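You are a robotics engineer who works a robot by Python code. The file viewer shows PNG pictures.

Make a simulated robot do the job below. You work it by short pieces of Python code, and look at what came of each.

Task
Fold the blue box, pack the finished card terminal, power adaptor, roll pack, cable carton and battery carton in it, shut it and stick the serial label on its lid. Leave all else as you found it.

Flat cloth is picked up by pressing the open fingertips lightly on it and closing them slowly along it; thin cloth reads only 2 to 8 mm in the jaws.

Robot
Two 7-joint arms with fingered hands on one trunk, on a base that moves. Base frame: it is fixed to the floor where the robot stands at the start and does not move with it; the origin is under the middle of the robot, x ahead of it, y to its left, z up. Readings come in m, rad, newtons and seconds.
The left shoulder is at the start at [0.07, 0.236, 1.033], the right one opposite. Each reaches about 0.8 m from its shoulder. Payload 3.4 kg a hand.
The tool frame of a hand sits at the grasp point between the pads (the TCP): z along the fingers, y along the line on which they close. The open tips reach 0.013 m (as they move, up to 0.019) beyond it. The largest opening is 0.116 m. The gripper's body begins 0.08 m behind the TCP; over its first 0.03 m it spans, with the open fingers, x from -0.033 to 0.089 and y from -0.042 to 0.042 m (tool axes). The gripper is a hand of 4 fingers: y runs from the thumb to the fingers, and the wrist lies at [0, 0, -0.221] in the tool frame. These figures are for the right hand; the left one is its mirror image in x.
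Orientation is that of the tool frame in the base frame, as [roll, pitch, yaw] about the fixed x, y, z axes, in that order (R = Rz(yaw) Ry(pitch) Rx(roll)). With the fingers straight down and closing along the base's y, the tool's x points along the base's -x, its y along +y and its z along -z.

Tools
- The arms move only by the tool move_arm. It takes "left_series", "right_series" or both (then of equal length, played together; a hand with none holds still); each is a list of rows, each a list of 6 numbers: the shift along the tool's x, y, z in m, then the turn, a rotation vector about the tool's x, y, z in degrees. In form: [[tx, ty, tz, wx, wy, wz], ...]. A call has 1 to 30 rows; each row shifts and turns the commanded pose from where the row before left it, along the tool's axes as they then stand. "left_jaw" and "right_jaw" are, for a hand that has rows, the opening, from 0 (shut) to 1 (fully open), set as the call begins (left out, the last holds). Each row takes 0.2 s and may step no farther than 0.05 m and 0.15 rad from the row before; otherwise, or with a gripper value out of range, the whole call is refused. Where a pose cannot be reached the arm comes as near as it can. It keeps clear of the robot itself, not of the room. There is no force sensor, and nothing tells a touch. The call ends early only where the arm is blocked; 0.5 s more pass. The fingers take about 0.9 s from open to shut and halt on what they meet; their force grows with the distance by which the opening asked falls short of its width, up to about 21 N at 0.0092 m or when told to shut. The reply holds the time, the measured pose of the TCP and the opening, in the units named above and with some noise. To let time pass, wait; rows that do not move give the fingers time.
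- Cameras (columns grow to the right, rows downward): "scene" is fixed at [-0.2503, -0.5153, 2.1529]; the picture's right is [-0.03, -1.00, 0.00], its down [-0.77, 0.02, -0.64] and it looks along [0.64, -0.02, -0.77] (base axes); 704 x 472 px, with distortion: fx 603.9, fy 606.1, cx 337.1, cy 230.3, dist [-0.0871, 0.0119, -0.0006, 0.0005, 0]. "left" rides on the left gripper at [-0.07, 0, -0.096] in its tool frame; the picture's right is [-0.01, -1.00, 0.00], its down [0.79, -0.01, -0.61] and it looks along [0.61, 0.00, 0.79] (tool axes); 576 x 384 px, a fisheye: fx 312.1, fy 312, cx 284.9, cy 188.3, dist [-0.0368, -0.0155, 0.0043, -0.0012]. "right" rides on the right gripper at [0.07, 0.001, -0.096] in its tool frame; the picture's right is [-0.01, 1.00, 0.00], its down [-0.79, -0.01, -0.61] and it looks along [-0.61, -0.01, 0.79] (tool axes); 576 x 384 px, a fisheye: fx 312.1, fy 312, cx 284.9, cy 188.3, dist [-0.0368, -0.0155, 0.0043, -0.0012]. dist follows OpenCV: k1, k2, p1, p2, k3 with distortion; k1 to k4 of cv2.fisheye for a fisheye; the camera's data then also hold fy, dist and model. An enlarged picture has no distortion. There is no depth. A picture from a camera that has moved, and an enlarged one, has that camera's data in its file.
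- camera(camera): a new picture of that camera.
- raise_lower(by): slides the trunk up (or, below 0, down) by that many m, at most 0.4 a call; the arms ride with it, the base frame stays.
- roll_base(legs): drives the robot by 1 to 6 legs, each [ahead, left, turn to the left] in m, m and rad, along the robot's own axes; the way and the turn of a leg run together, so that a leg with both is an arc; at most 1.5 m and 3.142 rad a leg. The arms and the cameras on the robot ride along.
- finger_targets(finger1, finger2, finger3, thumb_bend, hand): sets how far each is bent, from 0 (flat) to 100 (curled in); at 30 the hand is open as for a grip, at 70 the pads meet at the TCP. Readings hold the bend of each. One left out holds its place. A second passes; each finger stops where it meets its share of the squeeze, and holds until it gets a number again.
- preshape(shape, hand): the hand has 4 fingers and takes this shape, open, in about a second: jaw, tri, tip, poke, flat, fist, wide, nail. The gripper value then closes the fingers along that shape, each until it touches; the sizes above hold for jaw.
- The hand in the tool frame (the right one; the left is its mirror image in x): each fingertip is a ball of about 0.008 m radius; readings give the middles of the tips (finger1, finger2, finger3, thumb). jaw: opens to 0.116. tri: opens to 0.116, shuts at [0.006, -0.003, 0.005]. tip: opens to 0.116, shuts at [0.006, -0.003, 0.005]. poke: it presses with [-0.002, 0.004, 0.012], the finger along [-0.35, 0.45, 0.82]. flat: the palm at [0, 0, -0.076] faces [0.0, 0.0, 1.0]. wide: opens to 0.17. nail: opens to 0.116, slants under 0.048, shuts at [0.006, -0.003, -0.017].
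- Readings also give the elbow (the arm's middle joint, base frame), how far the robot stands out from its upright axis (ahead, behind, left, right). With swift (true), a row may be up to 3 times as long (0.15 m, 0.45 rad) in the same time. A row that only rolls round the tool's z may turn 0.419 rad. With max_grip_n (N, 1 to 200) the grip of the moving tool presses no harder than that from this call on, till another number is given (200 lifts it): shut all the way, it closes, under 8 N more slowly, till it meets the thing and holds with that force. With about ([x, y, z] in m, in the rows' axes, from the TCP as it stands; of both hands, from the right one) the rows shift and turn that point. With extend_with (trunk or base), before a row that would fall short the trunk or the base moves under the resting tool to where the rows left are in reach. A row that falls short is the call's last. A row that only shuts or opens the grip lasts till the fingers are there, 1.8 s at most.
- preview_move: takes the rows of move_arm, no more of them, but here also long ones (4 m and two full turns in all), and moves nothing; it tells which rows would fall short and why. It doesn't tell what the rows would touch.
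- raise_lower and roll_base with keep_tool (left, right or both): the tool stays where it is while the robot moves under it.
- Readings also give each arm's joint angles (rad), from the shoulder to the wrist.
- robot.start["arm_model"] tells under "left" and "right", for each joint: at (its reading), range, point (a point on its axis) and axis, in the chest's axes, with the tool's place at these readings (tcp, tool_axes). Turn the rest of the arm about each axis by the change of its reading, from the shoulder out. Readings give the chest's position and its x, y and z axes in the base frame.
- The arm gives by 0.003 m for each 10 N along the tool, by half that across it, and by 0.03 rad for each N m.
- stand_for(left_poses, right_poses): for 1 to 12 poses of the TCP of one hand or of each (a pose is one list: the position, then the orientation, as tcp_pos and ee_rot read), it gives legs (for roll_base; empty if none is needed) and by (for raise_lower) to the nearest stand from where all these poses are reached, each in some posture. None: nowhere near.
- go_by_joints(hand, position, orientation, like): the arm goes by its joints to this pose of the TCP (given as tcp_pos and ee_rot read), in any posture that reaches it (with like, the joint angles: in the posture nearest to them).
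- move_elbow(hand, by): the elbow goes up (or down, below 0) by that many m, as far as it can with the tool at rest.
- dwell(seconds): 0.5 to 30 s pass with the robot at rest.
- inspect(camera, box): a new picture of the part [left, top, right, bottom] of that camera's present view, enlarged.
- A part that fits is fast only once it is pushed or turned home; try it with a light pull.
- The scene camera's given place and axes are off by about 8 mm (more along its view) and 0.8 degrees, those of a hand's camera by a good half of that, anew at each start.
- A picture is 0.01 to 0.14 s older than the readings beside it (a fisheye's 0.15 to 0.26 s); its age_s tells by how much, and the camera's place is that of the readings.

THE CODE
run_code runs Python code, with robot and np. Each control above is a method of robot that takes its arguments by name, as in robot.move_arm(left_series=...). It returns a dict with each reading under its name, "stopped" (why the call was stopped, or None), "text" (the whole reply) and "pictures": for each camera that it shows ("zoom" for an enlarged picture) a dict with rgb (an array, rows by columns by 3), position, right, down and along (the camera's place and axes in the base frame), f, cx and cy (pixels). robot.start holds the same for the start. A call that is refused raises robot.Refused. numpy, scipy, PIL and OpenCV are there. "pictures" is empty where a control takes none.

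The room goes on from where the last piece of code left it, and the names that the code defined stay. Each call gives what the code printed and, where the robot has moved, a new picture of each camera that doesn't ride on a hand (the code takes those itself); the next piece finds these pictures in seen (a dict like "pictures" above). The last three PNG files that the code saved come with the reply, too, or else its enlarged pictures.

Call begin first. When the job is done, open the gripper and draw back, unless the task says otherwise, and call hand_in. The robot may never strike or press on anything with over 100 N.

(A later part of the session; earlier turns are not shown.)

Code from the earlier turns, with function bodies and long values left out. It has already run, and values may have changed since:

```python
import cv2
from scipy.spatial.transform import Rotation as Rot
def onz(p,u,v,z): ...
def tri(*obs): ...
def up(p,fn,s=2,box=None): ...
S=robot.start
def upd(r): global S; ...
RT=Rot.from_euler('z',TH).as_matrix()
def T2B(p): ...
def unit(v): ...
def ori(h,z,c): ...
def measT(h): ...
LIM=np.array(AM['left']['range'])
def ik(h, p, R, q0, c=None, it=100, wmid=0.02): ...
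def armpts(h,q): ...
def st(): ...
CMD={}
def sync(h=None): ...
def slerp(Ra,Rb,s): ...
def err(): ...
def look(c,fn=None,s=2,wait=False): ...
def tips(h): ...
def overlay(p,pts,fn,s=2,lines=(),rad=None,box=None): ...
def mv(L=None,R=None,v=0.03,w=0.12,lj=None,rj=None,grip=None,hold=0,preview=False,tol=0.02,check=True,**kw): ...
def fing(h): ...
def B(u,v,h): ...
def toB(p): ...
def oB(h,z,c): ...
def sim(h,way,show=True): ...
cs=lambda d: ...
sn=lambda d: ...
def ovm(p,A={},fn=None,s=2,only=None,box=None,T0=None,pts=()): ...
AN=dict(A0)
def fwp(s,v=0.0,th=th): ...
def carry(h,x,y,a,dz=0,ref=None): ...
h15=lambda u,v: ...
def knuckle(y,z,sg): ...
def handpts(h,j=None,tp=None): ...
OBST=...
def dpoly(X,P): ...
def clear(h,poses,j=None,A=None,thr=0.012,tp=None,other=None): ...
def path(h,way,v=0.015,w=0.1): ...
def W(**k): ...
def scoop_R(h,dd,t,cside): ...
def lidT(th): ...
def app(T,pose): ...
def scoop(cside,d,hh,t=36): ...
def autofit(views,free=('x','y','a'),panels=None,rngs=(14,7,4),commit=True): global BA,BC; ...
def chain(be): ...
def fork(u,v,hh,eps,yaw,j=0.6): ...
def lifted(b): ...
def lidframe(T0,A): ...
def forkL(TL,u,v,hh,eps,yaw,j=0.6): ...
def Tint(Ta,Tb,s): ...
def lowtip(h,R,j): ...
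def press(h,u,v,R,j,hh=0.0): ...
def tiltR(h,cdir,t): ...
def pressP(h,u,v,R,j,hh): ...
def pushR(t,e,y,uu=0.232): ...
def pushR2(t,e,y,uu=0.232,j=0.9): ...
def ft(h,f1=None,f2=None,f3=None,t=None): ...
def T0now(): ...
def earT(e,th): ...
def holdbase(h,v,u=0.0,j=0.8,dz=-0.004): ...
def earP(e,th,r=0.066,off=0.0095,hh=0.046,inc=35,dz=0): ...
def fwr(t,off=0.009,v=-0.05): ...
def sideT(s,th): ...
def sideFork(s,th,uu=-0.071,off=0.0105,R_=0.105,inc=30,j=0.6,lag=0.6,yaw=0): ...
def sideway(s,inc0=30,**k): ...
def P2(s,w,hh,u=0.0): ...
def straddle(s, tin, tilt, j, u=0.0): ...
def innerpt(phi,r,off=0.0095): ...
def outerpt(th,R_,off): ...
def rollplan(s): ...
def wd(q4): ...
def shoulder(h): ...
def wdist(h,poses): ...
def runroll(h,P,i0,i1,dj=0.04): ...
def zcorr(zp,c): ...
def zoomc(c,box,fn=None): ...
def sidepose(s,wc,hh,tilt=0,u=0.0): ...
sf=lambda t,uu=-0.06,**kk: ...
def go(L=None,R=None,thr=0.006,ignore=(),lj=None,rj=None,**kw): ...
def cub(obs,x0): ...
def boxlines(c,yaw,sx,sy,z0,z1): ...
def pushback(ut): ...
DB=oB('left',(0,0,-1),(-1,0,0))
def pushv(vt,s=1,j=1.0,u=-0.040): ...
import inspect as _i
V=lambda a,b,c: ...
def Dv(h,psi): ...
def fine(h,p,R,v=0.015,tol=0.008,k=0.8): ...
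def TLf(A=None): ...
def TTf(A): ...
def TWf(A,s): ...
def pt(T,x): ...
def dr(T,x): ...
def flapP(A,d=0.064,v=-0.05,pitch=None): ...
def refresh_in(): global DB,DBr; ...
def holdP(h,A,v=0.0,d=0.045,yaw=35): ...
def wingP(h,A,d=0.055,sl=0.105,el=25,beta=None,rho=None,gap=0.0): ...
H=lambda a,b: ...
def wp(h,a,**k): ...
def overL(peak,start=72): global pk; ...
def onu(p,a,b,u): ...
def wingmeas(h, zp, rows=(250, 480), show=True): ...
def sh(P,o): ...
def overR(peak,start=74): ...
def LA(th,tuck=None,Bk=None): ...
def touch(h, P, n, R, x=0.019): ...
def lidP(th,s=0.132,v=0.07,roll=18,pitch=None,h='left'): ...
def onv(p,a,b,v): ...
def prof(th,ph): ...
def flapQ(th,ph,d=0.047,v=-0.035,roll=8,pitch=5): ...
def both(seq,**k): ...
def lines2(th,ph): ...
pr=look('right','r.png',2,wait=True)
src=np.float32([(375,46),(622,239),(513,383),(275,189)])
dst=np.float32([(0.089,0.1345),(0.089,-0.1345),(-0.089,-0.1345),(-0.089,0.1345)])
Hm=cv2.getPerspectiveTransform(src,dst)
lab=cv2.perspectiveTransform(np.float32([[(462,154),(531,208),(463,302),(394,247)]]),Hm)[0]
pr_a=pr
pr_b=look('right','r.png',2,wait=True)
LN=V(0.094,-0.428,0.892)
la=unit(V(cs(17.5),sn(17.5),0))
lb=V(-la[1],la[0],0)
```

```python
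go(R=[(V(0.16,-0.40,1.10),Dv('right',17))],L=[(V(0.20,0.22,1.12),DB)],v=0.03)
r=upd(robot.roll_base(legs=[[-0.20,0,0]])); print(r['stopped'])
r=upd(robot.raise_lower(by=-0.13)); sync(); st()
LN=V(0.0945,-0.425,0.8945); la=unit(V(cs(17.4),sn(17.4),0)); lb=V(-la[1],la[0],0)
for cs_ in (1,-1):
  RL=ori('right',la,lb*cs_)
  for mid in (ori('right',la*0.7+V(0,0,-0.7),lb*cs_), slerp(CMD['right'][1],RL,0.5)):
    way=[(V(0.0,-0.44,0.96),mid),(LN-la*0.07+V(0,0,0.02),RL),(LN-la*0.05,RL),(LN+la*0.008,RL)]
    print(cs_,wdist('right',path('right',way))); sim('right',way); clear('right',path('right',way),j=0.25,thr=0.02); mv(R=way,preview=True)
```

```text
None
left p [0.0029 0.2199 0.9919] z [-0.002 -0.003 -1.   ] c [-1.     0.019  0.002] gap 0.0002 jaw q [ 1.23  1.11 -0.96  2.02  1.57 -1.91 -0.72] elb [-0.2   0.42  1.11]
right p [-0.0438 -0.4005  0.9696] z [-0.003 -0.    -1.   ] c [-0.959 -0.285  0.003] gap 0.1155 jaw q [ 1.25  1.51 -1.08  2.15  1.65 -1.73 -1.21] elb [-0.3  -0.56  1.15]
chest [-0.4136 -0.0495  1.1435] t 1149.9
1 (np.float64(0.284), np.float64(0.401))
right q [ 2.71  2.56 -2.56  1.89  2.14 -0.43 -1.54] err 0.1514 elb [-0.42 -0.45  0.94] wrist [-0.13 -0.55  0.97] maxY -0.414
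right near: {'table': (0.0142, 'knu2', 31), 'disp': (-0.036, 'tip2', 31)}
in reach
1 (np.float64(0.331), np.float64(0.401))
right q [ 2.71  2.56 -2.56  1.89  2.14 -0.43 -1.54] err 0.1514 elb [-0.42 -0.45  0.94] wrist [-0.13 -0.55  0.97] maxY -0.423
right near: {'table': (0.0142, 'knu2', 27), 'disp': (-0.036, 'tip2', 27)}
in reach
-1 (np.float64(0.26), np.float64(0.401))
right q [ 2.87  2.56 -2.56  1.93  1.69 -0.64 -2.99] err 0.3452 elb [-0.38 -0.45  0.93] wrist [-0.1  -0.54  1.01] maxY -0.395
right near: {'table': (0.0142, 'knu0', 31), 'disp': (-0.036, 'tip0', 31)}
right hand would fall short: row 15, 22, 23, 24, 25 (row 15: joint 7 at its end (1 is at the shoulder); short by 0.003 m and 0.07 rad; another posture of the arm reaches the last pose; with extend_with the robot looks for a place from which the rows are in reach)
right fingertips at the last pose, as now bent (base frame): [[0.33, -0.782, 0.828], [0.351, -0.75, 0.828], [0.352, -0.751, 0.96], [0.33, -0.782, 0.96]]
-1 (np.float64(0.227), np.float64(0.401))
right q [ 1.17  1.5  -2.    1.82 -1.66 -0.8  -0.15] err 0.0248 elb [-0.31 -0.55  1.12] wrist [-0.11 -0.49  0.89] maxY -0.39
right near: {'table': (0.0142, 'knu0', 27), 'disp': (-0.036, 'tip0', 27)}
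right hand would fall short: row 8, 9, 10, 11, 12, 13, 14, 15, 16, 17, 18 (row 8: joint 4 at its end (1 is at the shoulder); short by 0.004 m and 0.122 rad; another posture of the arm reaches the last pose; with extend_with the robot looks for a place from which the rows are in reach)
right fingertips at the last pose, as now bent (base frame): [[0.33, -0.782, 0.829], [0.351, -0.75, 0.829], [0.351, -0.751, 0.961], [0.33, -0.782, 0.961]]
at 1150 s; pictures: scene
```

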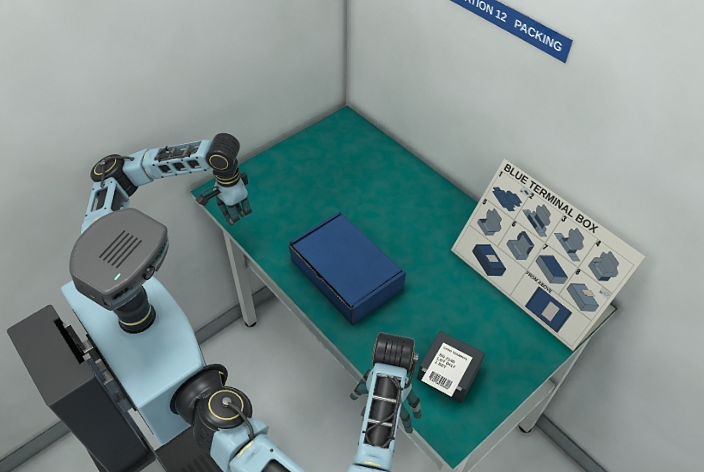

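```python
RL=ori('right',la,lb)
pick=(LN+la*0.008,RL)
al=22
RP=oB('right',V(cs(al),0,-sn(al)),V(0,1,0)); place=(B(-0.045,-0.02,0.125),RP)
rng=np.random.default_rng(0)
for nm,(p,R) in (('pick',pick),('place',place)):
    sols=[]
    for i in range(25):
        q,e=ik('right',p,R,rng.uniform(LIM[:,0],LIM[:,1])*0.7,it=80)
        if e<1e-3: sols.append((np.min(np.minimum(q-LIM[:,0],LIM[:,1]-q)),q))
    sols.sort(key=lambda x:-x[0])
    for m,q in sols[:8]: print(nm,round(m,2),q.round(2),armpts('right',q)[3].round(2))
print(S['right_joint angles'])
```

```text
pick 0.69 [-0.4   0.58  0.29  1.82 -0.86  0.41  1.49] [-0.41 -0.44  0.93]
pick 0.69 [-0.45  0.72  0.22  1.82 -0.47  0.32  1.2 ] [-0.41 -0.47  0.95]
pick 0.69 [-0.43  0.68  0.24  1.82 -0.61  0.35  1.31] [-0.41 -0.46  0.94]
pick 0.67 [-0.38  0.54  0.32  1.82  2.19 -0.44 -1.59] [-0.41 -0.43  0.92]
pick 0.64 [-0.51  1.22 -0.08  1.82  1.04  0.47  0.03] [-0.37 -0.54  1.05]
pick 0.64 [-0.25  0.23  0.49  1.82  1.75 -0.72 -1.38] [-0.39 -0.36  0.88]
pick 0.63 [-0.52  1.16 -0.03  1.82  0.93  0.43  0.09] [-0.38 -0.53  1.03]
pick 0.59 [-0.22  0.19  0.52  1.82  1.69 -0.77 -1.36] [-0.38 -0.35  0.88]
place 0.53 [ 0.62  0.15 -1.06  1.87 -0.43 -1.47  1.07] [-0.18 -0.3   0.93]
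place 0.51 [ 0.54  0.11 -0.99  1.87 -0.49 -1.44  1.  ] [-0.19 -0.29  0.92]
place 0.49 [ 0.51  0.08 -0.96  1.87 -0.51 -1.42  0.97] [-0.2  -0.28  0.91]
place 0.47 [ 0.48  0.06 -0.94  1.87 -0.53 -1.41  0.94] [-0.2  -0.28  0.91]
place 0.44 [ 0.92  0.27 -1.33  1.87 -0.2  -1.56  1.34] [-0.13 -0.33  0.98]
place 0.43 [ 1.36  0.29 -1.73  1.87  0.13 -1.58  1.73] [-0.08 -0.33  1.08]
place 0.42 [ 1.13  0.3  -1.52  1.87 -0.04 -1.59  1.53] [-0.1  -0.34  1.03]
place 0.39 [ 0.39 -0.01 -0.86  1.87 -0.61 -1.35  0.84] [-0.23 -0.26  0.9 ]
[1.253, 1.508, -1.082, 2.154, 1.651, -1.726, -1.213]
at 1150 s; pictures: none, as the robot has not moved
```

```python
def RLp(p): return ori('right',la*cs(p)+V(0,0,-sn(p)),lb)
OBST['disp']=((0.11,-0.47,0.82),(0.25,-0.33,0.893))
go(R=[(V(-0.03,-0.45,0.96),RLp(90))],v=0.03,rj=0.25); st()
way=[(V(-0.01,-0.455,0.95),RLp(60)),(V(0.01,-0.455,0.94),RLp(40))]
sim('right',way); go(R=way,v=0.02,w=0.1); st()
way=[(V(0.02,-0.452,0.925),RLp(20)),(LN-la*0.065+V(0,0,0.015),RLp(0))]
sim('right',way); mv(R=way,preview=True)
```

```text
left p [0.0048 0.2181 0.9902] z [-0.002 -0.003 -1.   ] c [-1.     0.021  0.002] gap 0.0002 jaw q [ 1.23  1.11 -0.96  2.02  1.57 -1.91 -0.72] elb [-0.2   0.42  1.11]
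right p [-0.0308 -0.4511  0.9585] z [ 0.001  0.002 -1.   ] c [-0.297  0.955  0.002] gap 0.0289 jaw q [ 1.18  1.56 -1.05  2.02  1.62 -1.68  0.16] elb [-0.32 -0.56  1.15]
chest [-0.4138 -0.0495  1.1437] t 1153.0
right q [ 1.17  2.04 -1.5   2.25  1.7  -0.37 -0.22] err 0.0 elb [-0.44 -0.54  1.18] wrist [-0.15 -0.51  1.08] maxY -0.458
left p [0.0049 0.2179 0.9902] z [-0.002 -0.003 -1.   ] c [-1.     0.021  0.002] gap 0.0002 jaw q [ 1.24  1.1  -0.96  2.02  1.57 -1.91 -0.72] elb [-0.2   0.42  1.11]
right p [ 0.0091 -0.4545  0.9403] z [ 0.73   0.234 -0.642] c [-0.301  0.954  0.005] gap 0.029 jaw q [ 1.26  2.05 -1.56  2.27  1.67 -0.4  -0.2 ] elb [-0.45 -0.54  1.17]
chest [-0.4141 -0.0515  1.1413] t 1155.6
right q [ 2.43  2.56 -2.56  1.99  2.47 -0.47 -1.75] err 0.0468 elb [-0.47 -0.45  0.96] wrist [-0.18 -0.53  0.93] maxY -0.45
right hand would fall short: row 6 (row 6: joint 2, 3 at its end (1 is at the shoulder); short by 0.009 m and 0.122 rad; another posture of the arm reaches the last pose; with extend_with the robot looks for a place from which the rows are in reach)
right fingertips at the last pose, as now bent (base frame): [[0.291, -0.71, 0.932], [0.27, -0.741, 0.932], [0.27, -0.741, 0.887], [0.291, -0.71, 0.887]]
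at 1156 s; pictures: scene
```

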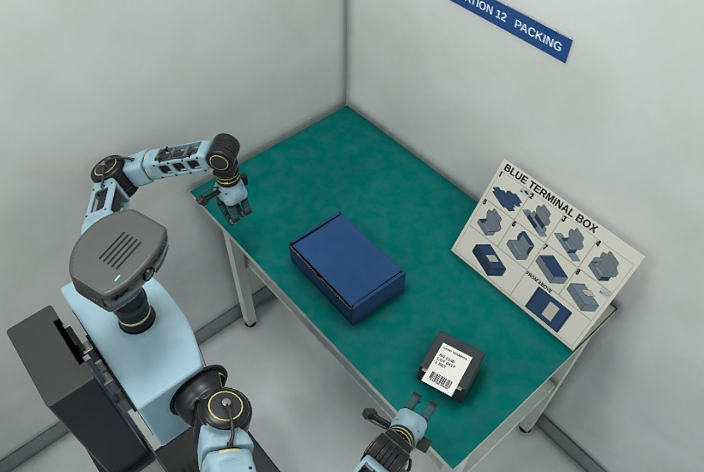

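```python
r=upd(robot.roll_base(legs=[[-0.22,0,0]])); print(r['stopped']); sync()
tgt=LN-la*0.075+V(-0.22,0,0.03)
Rb_=RT@RL; rpy=Rot.from_matrix(Rb_).as_euler('xyz')
r=upd(robot.go_by_joints(hand='right',position=list(map(float,T2B(tgt))),orientation=list(map(float,rpy)),like=[-0.5,0.6,0.3,1.95,-0.7,0.5,1.4])); print(r['stopped'],r['text'][:200]); sync(); st()
```

```text
None
None clock: 1161.4
left_tcp_pos: [0.6399, -0.1144, 0.9905]
left_ee_rot: [3.139, 0.002, -0.915]
left_finger_gap: 0.0002
left_shape: jaw
left_bend: [70.0, 73.0, 71.0, 71.0]
left_fingertips: [[-0.0186, 0.0069
left p [-0.2157  0.2199  0.9905] z [-0.002 -0.003 -1.   ] c [-1.     0.019  0.002] gap 0.0002 jaw q [ 1.24  1.1  -0.96  2.02  1.57 -1.91 -0.72] elb [-0.42  0.42  1.11]
right p [-0.1961 -0.4479  0.9243] z [ 0.953  0.302 -0.   ] c [-0.302  0.953 -0.002] gap 0.029 jaw q [-0.85  0.67  0.55  2.04 -0.37  0.42  1.19] elb [-0.7  -0.47  0.99]
chest [-0.6344 -0.051   1.142 ] t 1161.4
at 1161 s; pictures: scene
```

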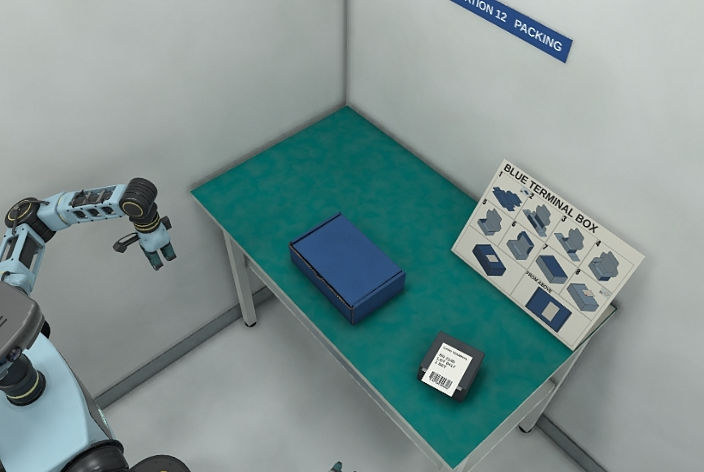

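```python
pz=zoomc('scene',[280,200,420,340]); 
autofit([pz],free=('x','y','a'),panels=('sR','sL','Bk','F'),commit=False)
ovm(pz,AN,'z.png',2,only=('lid','Bk','sL','sR','F','tR','tL'))
r=upd(robot.roll_base(legs=[[0.20,0,0]])); print(r['stopped']); sync()
way=[(LN-la*0.05,RL)]
sim('right',way); go(R=way,v=0.02); err(); st()
pr=look('right','r.png',2,wait=True)
```

```text
autofit {'x': 0.1781, 'y': -0.0189, 'a': -1.3274} n 69 med 1.38
None
right q [-0.6   0.71  0.34  1.87 -0.4   0.39  1.16] err 0.0 elb [-0.46 -0.47  0.96] wrist [-0.16 -0.51  0.89] maxY -0.469
left err mm [-0.5  0.4  1. ] deg [-0.   -0.11 -0.  ]
right err mm [0.  1.1 0.9] deg [-0.06 -0.19  0.06]
left p [-0.0178  0.2198  0.9902] z [-0.002 -0.003 -1.   ] c [-1.     0.021  0.002] gap 0.0002 jaw q [ 1.24  1.11 -0.96  2.02  1.57 -1.91 -0.72] elb [-0.23  0.42  1.11]
right p [ 0.0468 -0.4388  0.8954] z [0.954 0.3   0.003] c [-0.3    0.954 -0.002] gap 0.029 jaw q [-0.61  0.71  0.34  1.88 -0.38  0.38  1.13] elb [-0.46 -0.47  0.96]
chest [-0.4361 -0.0495  1.1418] t 1164.6
at 1165 s; pictures: scene, z.png, r.png
```

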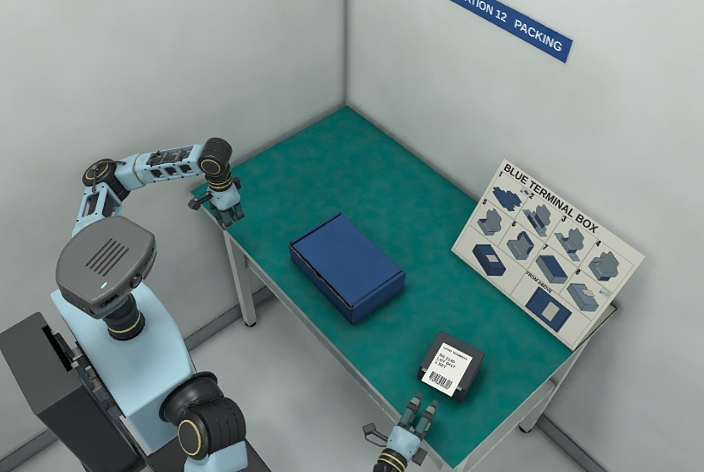

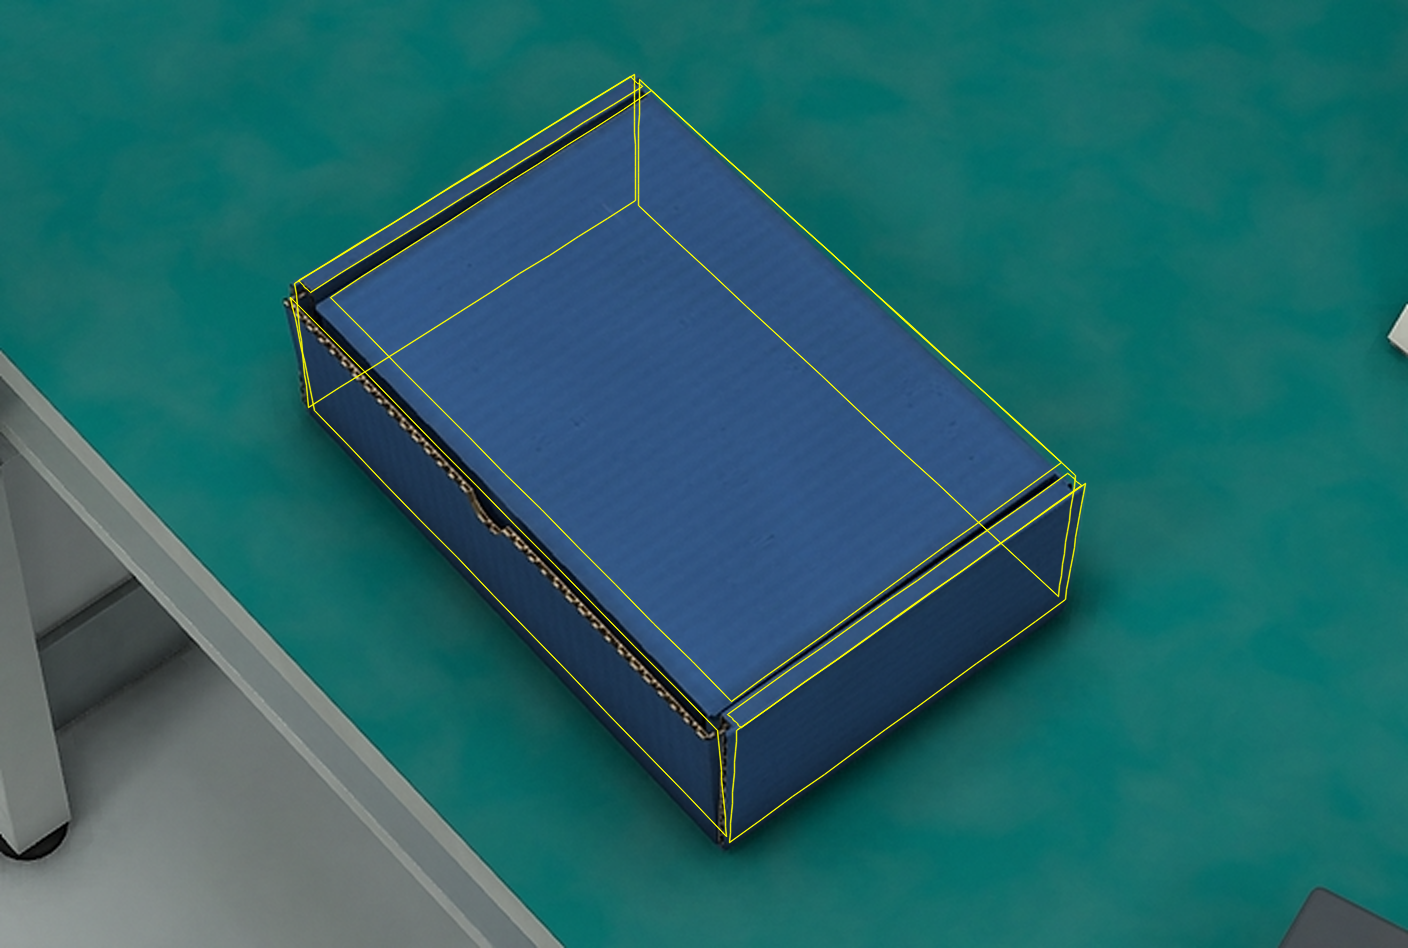

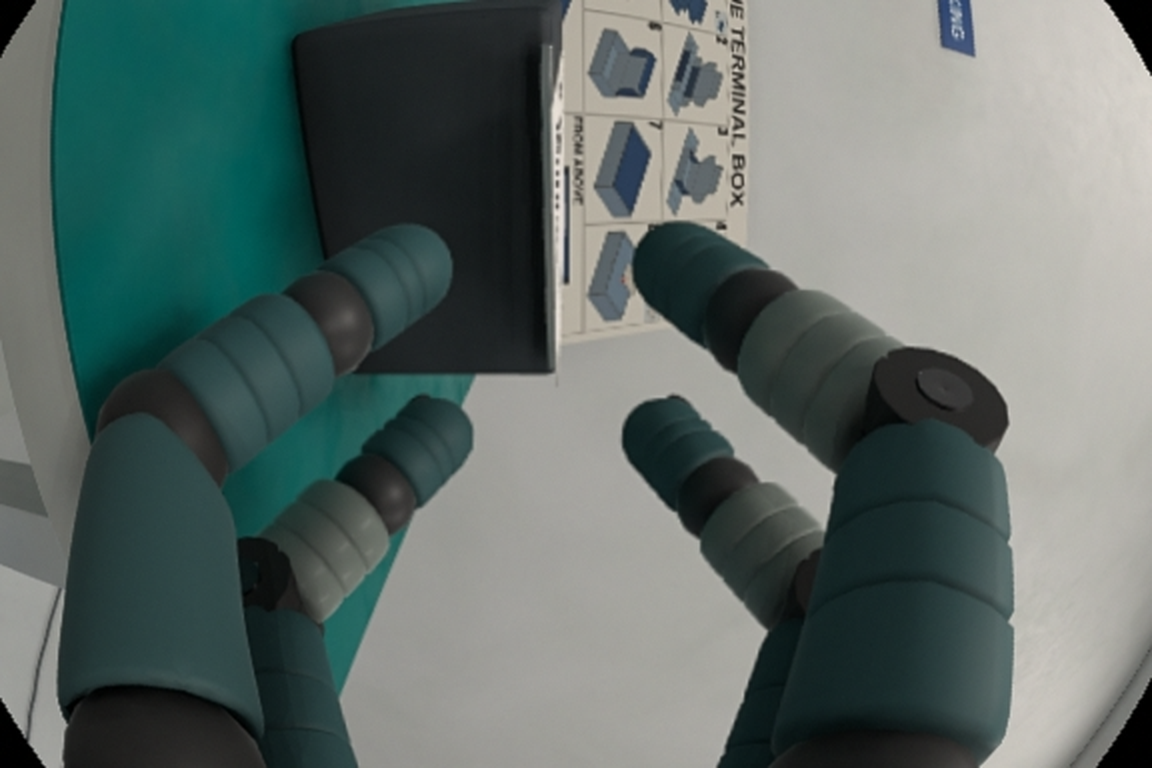

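```python
BC=np.array([0.1785,-0.019]); BA=-1.3; refresh_in()
mv(R=[(LN-la*0.018+V(0,0,0.0005),RL)],v=0.012,tol=0.008); err()
upd(robot.dwell(seconds=0.5))
zr=zoomc('right',[190,40,370,240])
pm,Rm=measT('right')
L1=[(LN+lb*0.0387,LN-lb*0.0387),(LN+lb*0.0387,LN+lb*0.0387+la*0.115)]
overlay(zr,list(tips('right')),'z.png',2,L1); up(zr,'z0.png',2)
print(pm,np.array(tips('right')))
```

```text
left err mm [-0.5  0.4  1.1] deg [-0.   -0.11 -0.  ]
right err mm [ 0.6 -0.   0.5] deg [-0.08 -0.13  0.17]
[ 0.0779 -0.4304  0.8955] [[ 0.0765 -0.4112  0.9175]
 [ 0.0878 -0.4469  0.9176]
 [ 0.0885 -0.4466  0.8716]
 [ 0.0777 -0.411   0.8723]]
at 1167 s; pictures: scene, z.png, z0.png
```

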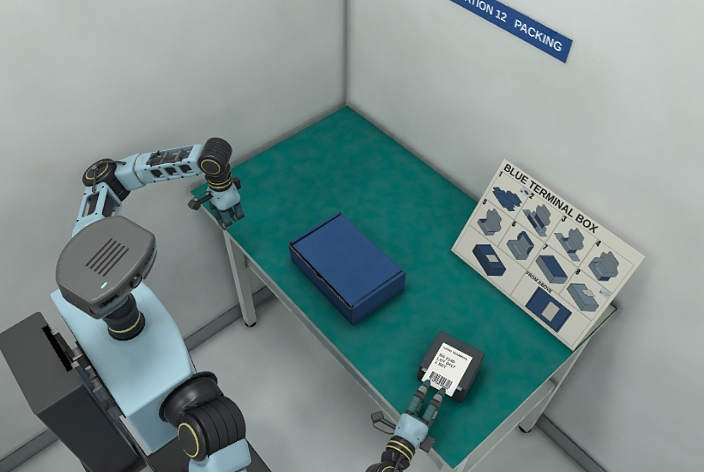

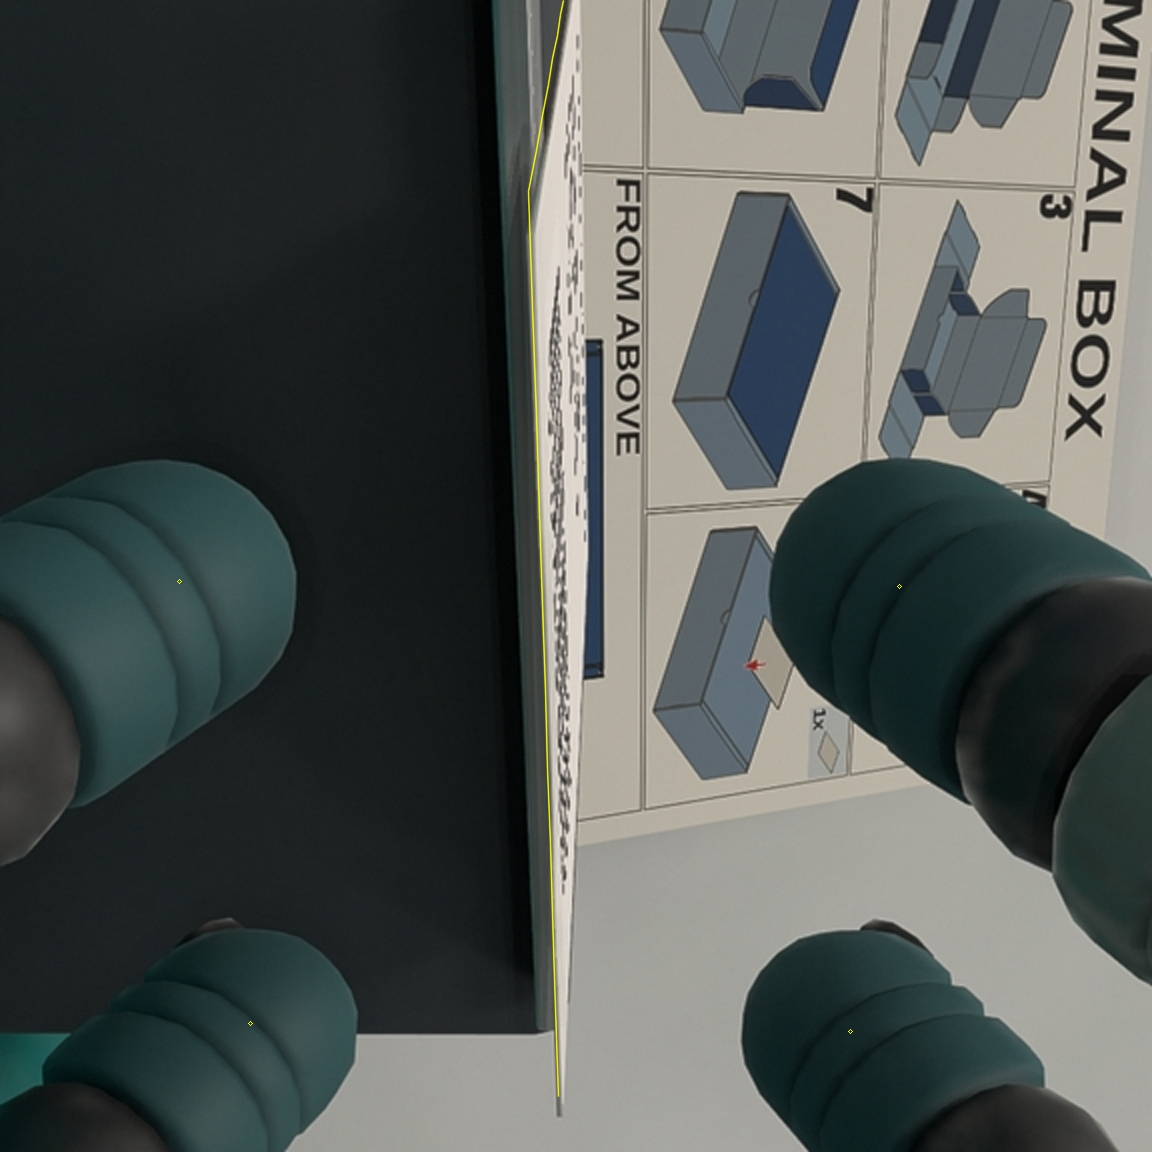

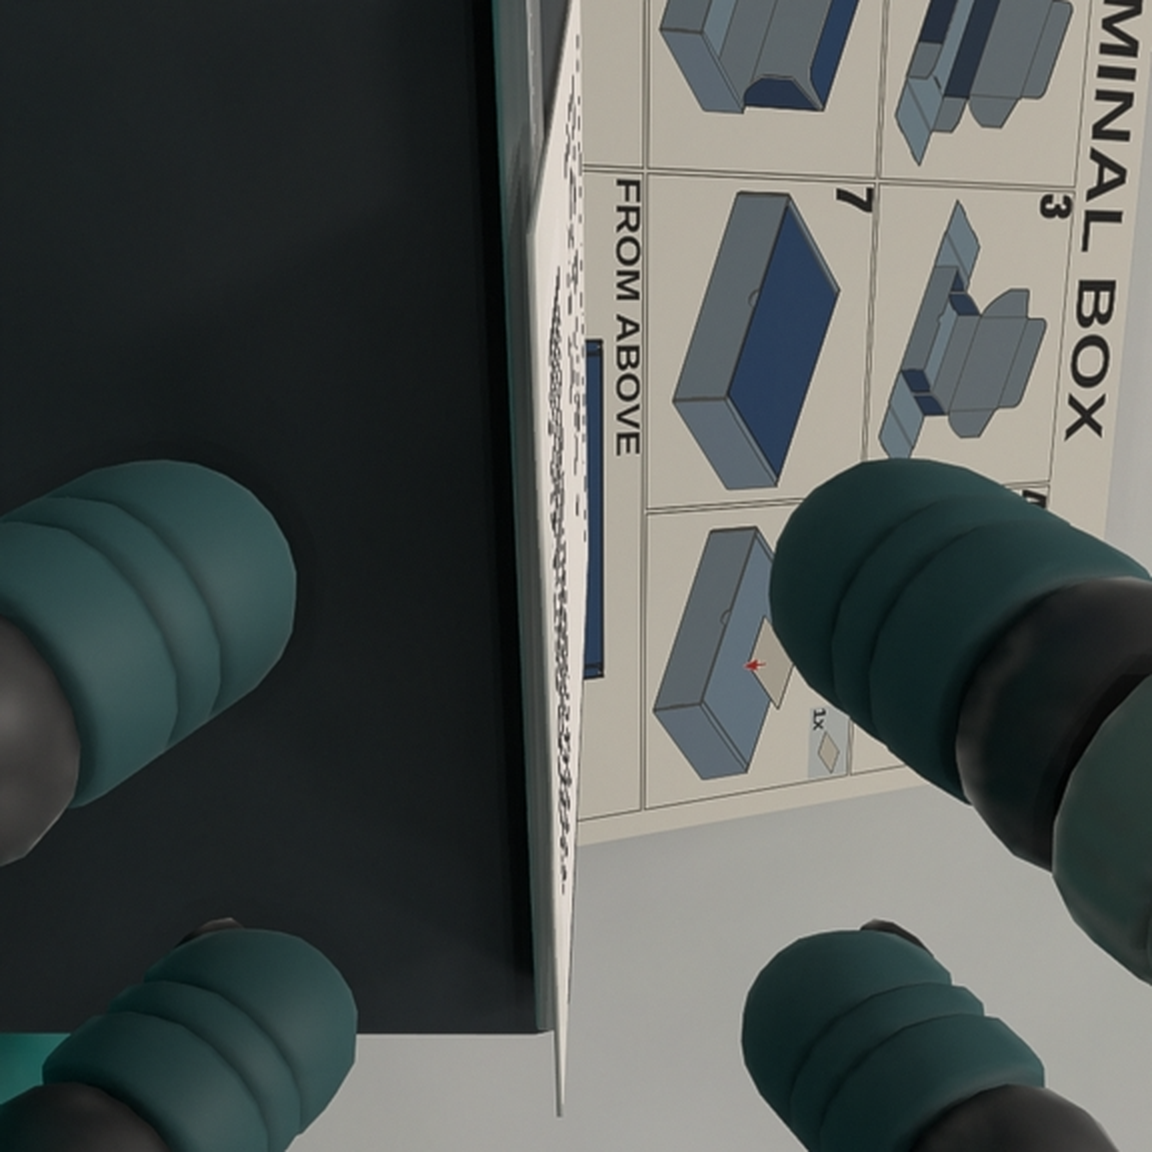

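```python
pg=LN+la*0.005+V(0,0,0.0005)
mv(R=[(pg,RL)],v=0.006,tol=0.008); err()
mv(rj=0.0,grip=200,hold=6); fing('right')
pr=look('right','r0.png',2,wait=True)
piv=LN+la*0.115
def peel(a,o=V(0,0,0)):
    Q=Rot.from_rotvec(lb*np.radians(a)).as_matrix()
    return (piv+Q@(pg-piv)+o,Q@RL)
print(peel(10)[0]-pg)
mv(R=[peel(2,-la*0.001),peel(4,-la*0.002),peel(6,-la*0.003)],v=0.002,w=0.02,tol=0.008); err(); fing('right')
pr=look('right','r.png',2,wait=True); zoomc('scene',[400,320,500,420],'z.png')
```

```text
left err mm [-0.5  0.4  1.1] deg [-0.   -0.11 -0.  ]
right err mm [-0.2  1.   0.1] deg [-0.08 -0.13  0.17]
right tcp [ 0.0995 -0.4226  0.8955] gap 0.0002 bend [71.0, 72.0, 72.0, 73.0] tips [ 0.0067  0.0036  0.0049  0.0045 -0.0054  0.0029 -0.0046  0.0032]
[0.0017 0.0005 0.0191]
left err mm [-0.7  0.3  1.1] deg [-0.   -0.11 -0.  ]
right err mm [-0.6 -1.5  0.9] deg [ 0.13 -0.23 -0.17]
right tcp [ 0.0964 -0.4257  0.9074] gap 0.0002 bend [71.0, 72.0, 72.0, 73.0] tips [ 0.0067  0.0036  0.0049  0.0045 -0.0054  0.0029 -0.0046  0.0032]
at 1173 s; pictures: scene, r0.png, r.png, z.png
```

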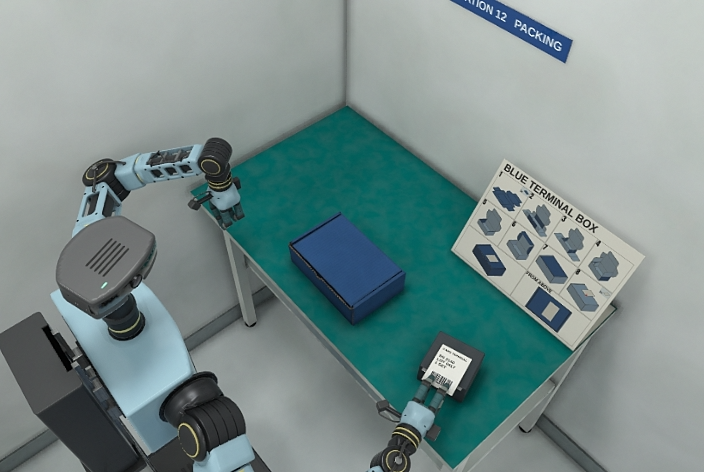

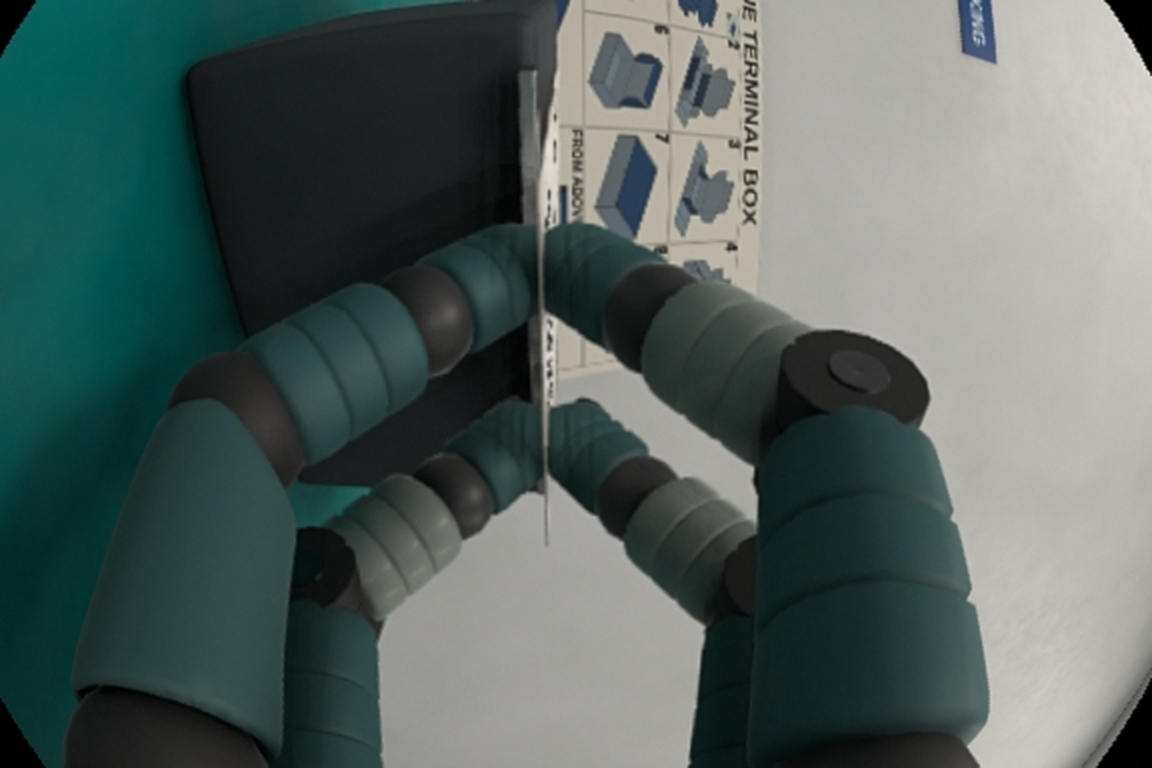

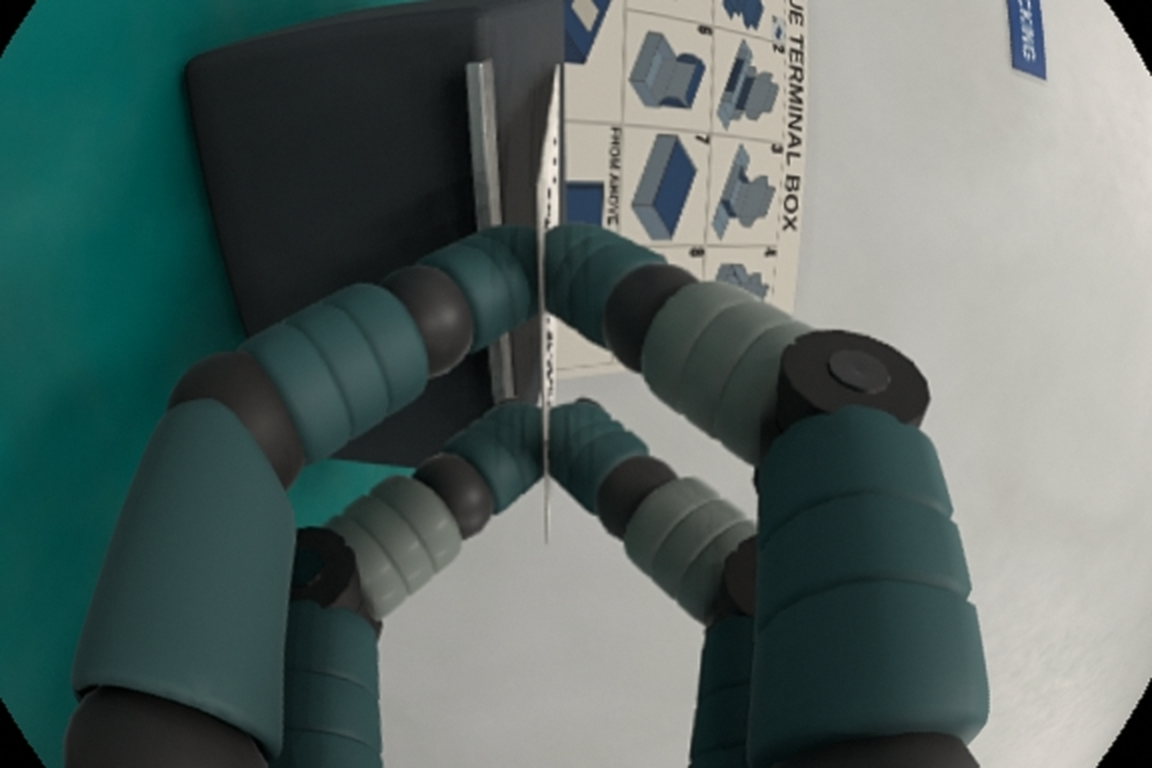

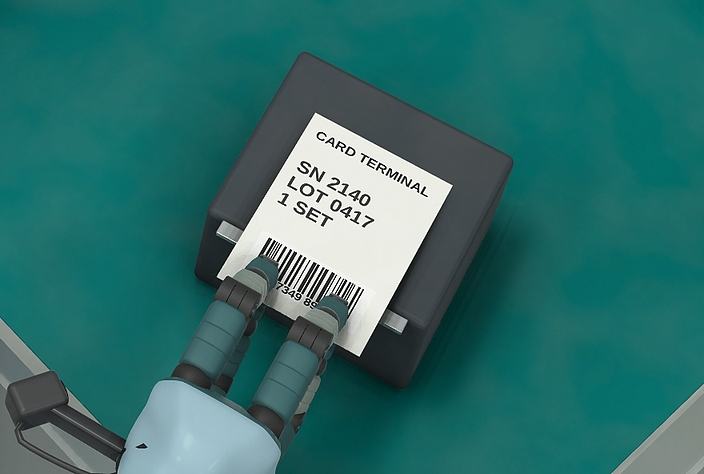

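```python
mv(R=[peel(9,-la*0.005+V(0,0,0.002)),peel(12,-la*0.008+V(0,0,0.008)),peel(14,-la*0.015+V(0,0,0.03))],v=0.004,w=0.03,tol=0.008); err(); fing('right')
pr=look('right','r.png',2,wait=True); pz=zoomc('scene',[400,320,500,420],'z.png'); st()
```

```text
left err mm [-0.6  0.2  1.1] deg [-0.   -0.11 -0.  ]
right err mm [-1.2 -0.5 -0.3] deg [ 0.01 -0.42 -0.23]
right tcp [ 0.087  -0.4275  0.9513] gap 0.0002 bend [71.0, 72.0, 72.0, 73.0] tips [ 0.0067  0.0036  0.0049  0.0045 -0.0054  0.0029 -0.0046  0.0032]
left p [-0.018   0.2197  0.9904] z [-0.002 -0.003 -1.   ] c [-1.     0.021  0.002] gap 0.0002 jaw q [ 1.24  1.11 -0.96  2.02  1.57 -1.91 -0.72] elb [-0.23  0.42  1.11]
right p [ 0.0869 -0.4273  0.9513] z [ 0.929  0.287 -0.235] c [-0.295  0.955 -0.002] gap 0.0002 jaw q [-0.93  1.27  0.59  2.05 -0.19 -0.    1.43] elb [-0.41 -0.55  1.08]
chest [-0.4361 -0.0496  1.1418] t 1176.7
at 1177 s; pictures: scene, r.png, z.png
```

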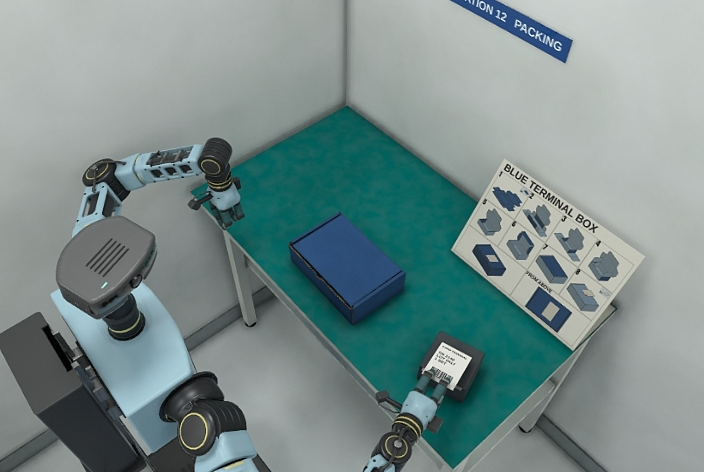

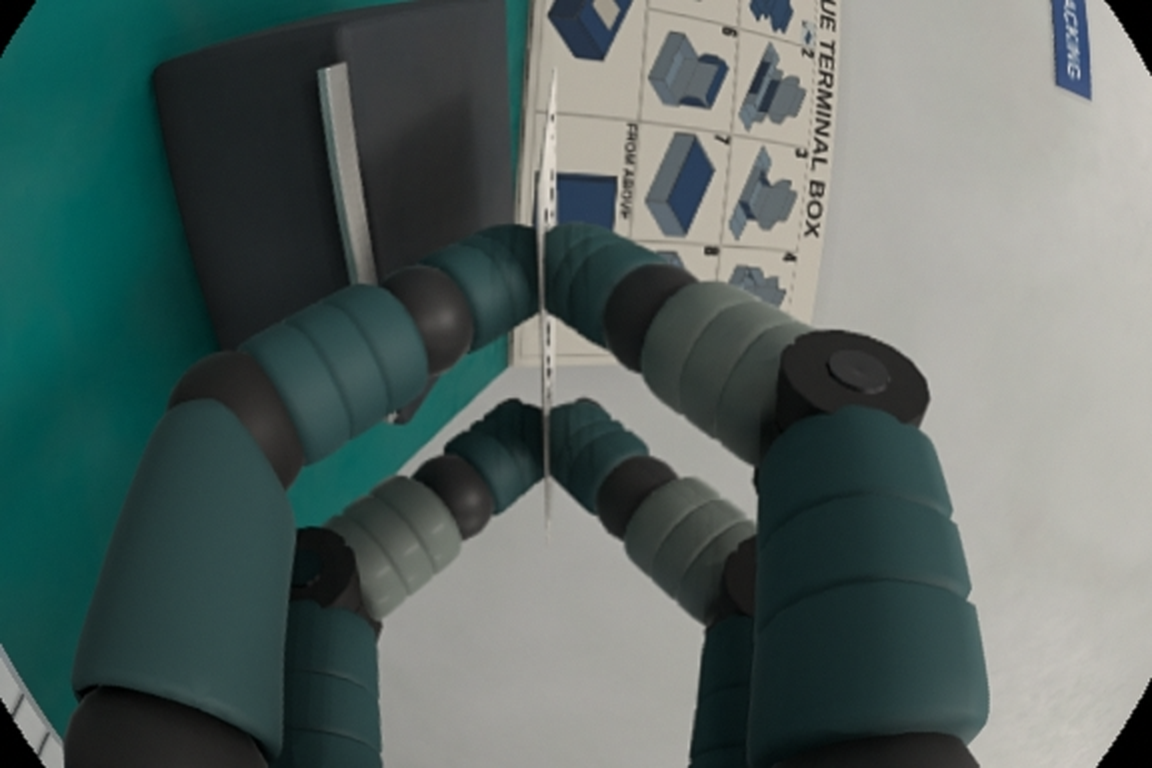

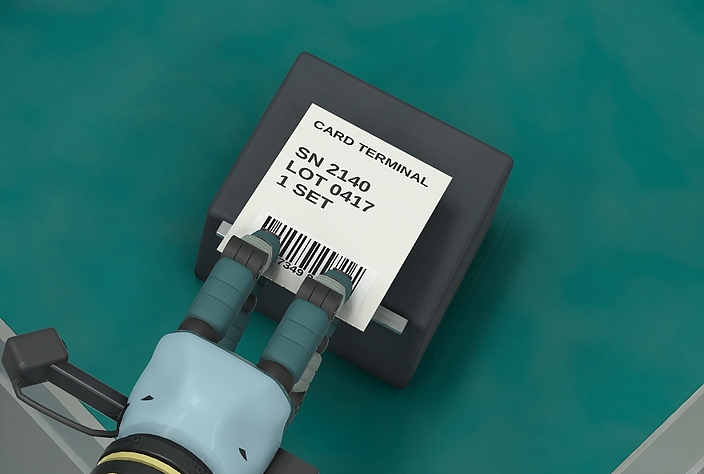

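```python
al=24
RP=oB('right',V(cs(al),0,-sn(al)),V(0,1,0))
FE=B(0.0577,-0.0205,0.081)
pP=FE-RP[:,2]*0.108
print(toB(pP)); clear('right',[(pP,RP)],j=0.0,thr=0.03); clear('right',[(pP,RP)],j=0.12,thr=0.03)
way=[(V(0.07,-0.40,0.99),CMD['right'][1]),(V(0.06,-0.25,1.0),slerp(CMD['right'][1],RP,0.6)),(pP+V(-0.08,0,0.04),RP)]
print(wdist('right',path('right',way))); sim('right',way)
go(R=way,v=0.025,w=0.08,tol=0.012); st()
```

```text
[-0.041  -0.0205  0.1249]
right near: {'F': (0.0131, 'knu2', 0), 'lid': (0.0172, 'knu2', 0), 'tuck': (0.0172, 'knu2', 0)}
right near: {'F': (0.0089, 'knu2', 0), 'lid': (0.0151, 'knu3', 0), 'tuck': (0.0151, 'knu2', 0)}
(np.float64(0.232), np.float64(0.343))
right q [ 0.52  0.06 -1.01  2.09 -0.51 -1.67  0.89] err 0.0114 elb [-0.22 -0.28  0.91] wrist [-0.15 -0.03  1.08] maxY -0.034
right hand would fall short: row 9, 10 (row 9: joint 4 at its end (1 is at the shoulder); short by 0.01 m and 0.017 rad; another posture of the arm reaches the last pose; with extend_with the robot looks for a place from which the rows are in reach)
right fingertips at the last pose, as now bent (base frame): [[0.627, -0.482, 0.993], [0.596, -0.505, 0.992], [0.593, -0.501, 0.983], [0.623, -0.478, 0.983]]
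Traceback (most recent call last):
  File "code211", line 9, in <module>
    go(R=way,v=0.025,w=0.08,tol=0.012); st()
    ~~^^^^^^^^^^^^^^^^^^^^^^^^^^^^^^^^
  File "code100", line 12, in go
    return mv(L=L,R=R,lj=lj,rj=rj,**kw)
RuntimeError: not in reach, nothing moved
at 1177 s; pictures: scene
```

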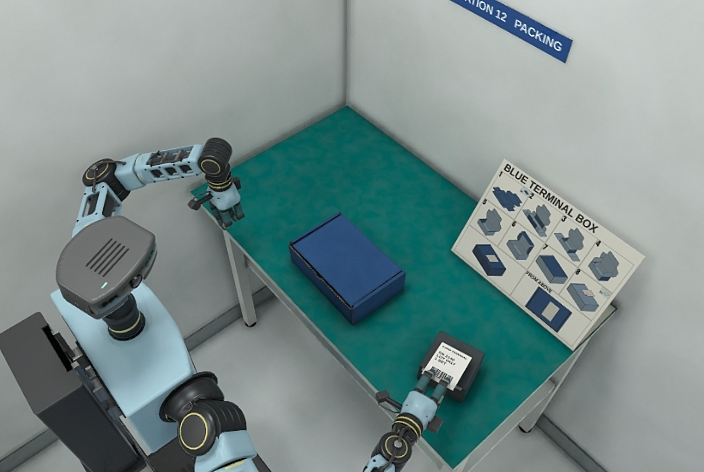

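```python
way=[(V(0.11,-0.41,0.985),CMD['right'][1]),(V(0.14,-0.27,0.99),slerp(CMD['right'][1],RP,0.6)),(V(0.14,-0.12,0.99),RP),(pP+V(0,0,0.025),RP)]
print(wdist('right',path('right',way))); sim('right',way)
go(R=way,v=0.025,w=0.08,tol=0.012); st(); err()
pr=look('right','r.png',2,wait=True)
pz=zoomc('scene',[290,205,410,325])
def labpts(p,R,z0=-0.007): return [p+R@V(x,0,z) for x,z in ((0.0387,z0),(0.0387,z0+0.1153),(-0.0387,z0+0.1153),(-0.0387,z0))]
Lp=labpts(*measT('right')); tg=[B(0.0577,0.018,0.081),B(0.0577,-0.059,0.081),B(-0.0577,-0.059,0.077),B(-0.0577,0.018,0.077)]
ring=lambda P:[(P[i],P[(i+1)%4]) for i in range(4)]
overlay(pz,[],'z.png',2,ring(Lp)+ring(tg))
```

```text
(np.float64(0.31), np.float64(0.401))
right q [-1.14  2.56  1.09  1.98  0.51 -1.47  2.09] err 0.2347 elb [-0.14 -0.41  1.23] wrist [-0.03 -0.15  1.13] maxY -0.148
left p [-0.0179  0.22    0.9898] z [-0.002 -0.005 -1.   ] c [-1.     0.021  0.002] gap 0.0002 jaw q [ 1.24  1.11 -0.96  2.02  1.57 -1.91 -0.72] elb [-0.23  0.42  1.11]
right p [ 0.1346 -0.0423  0.9762] z [ 0.914 -0.018 -0.405] c [ 0.019  1.    -0.001] gap 0.0002 jaw q [ 0.7   0.12 -1.    1.84 -0.33 -1.51  1.  ] elb [-0.18 -0.3   0.94]
chest [-0.4351 -0.0487  1.1431] t 1182.3
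left err mm [-0.6  0.6  0.6] deg [-0.12 -0.11  0.  ]
right err mm [-2.5 -3.7  2.3] deg [-0.06 -0.09  0.19]
at 1183 s; pictures: scene, r.png, z.png
```

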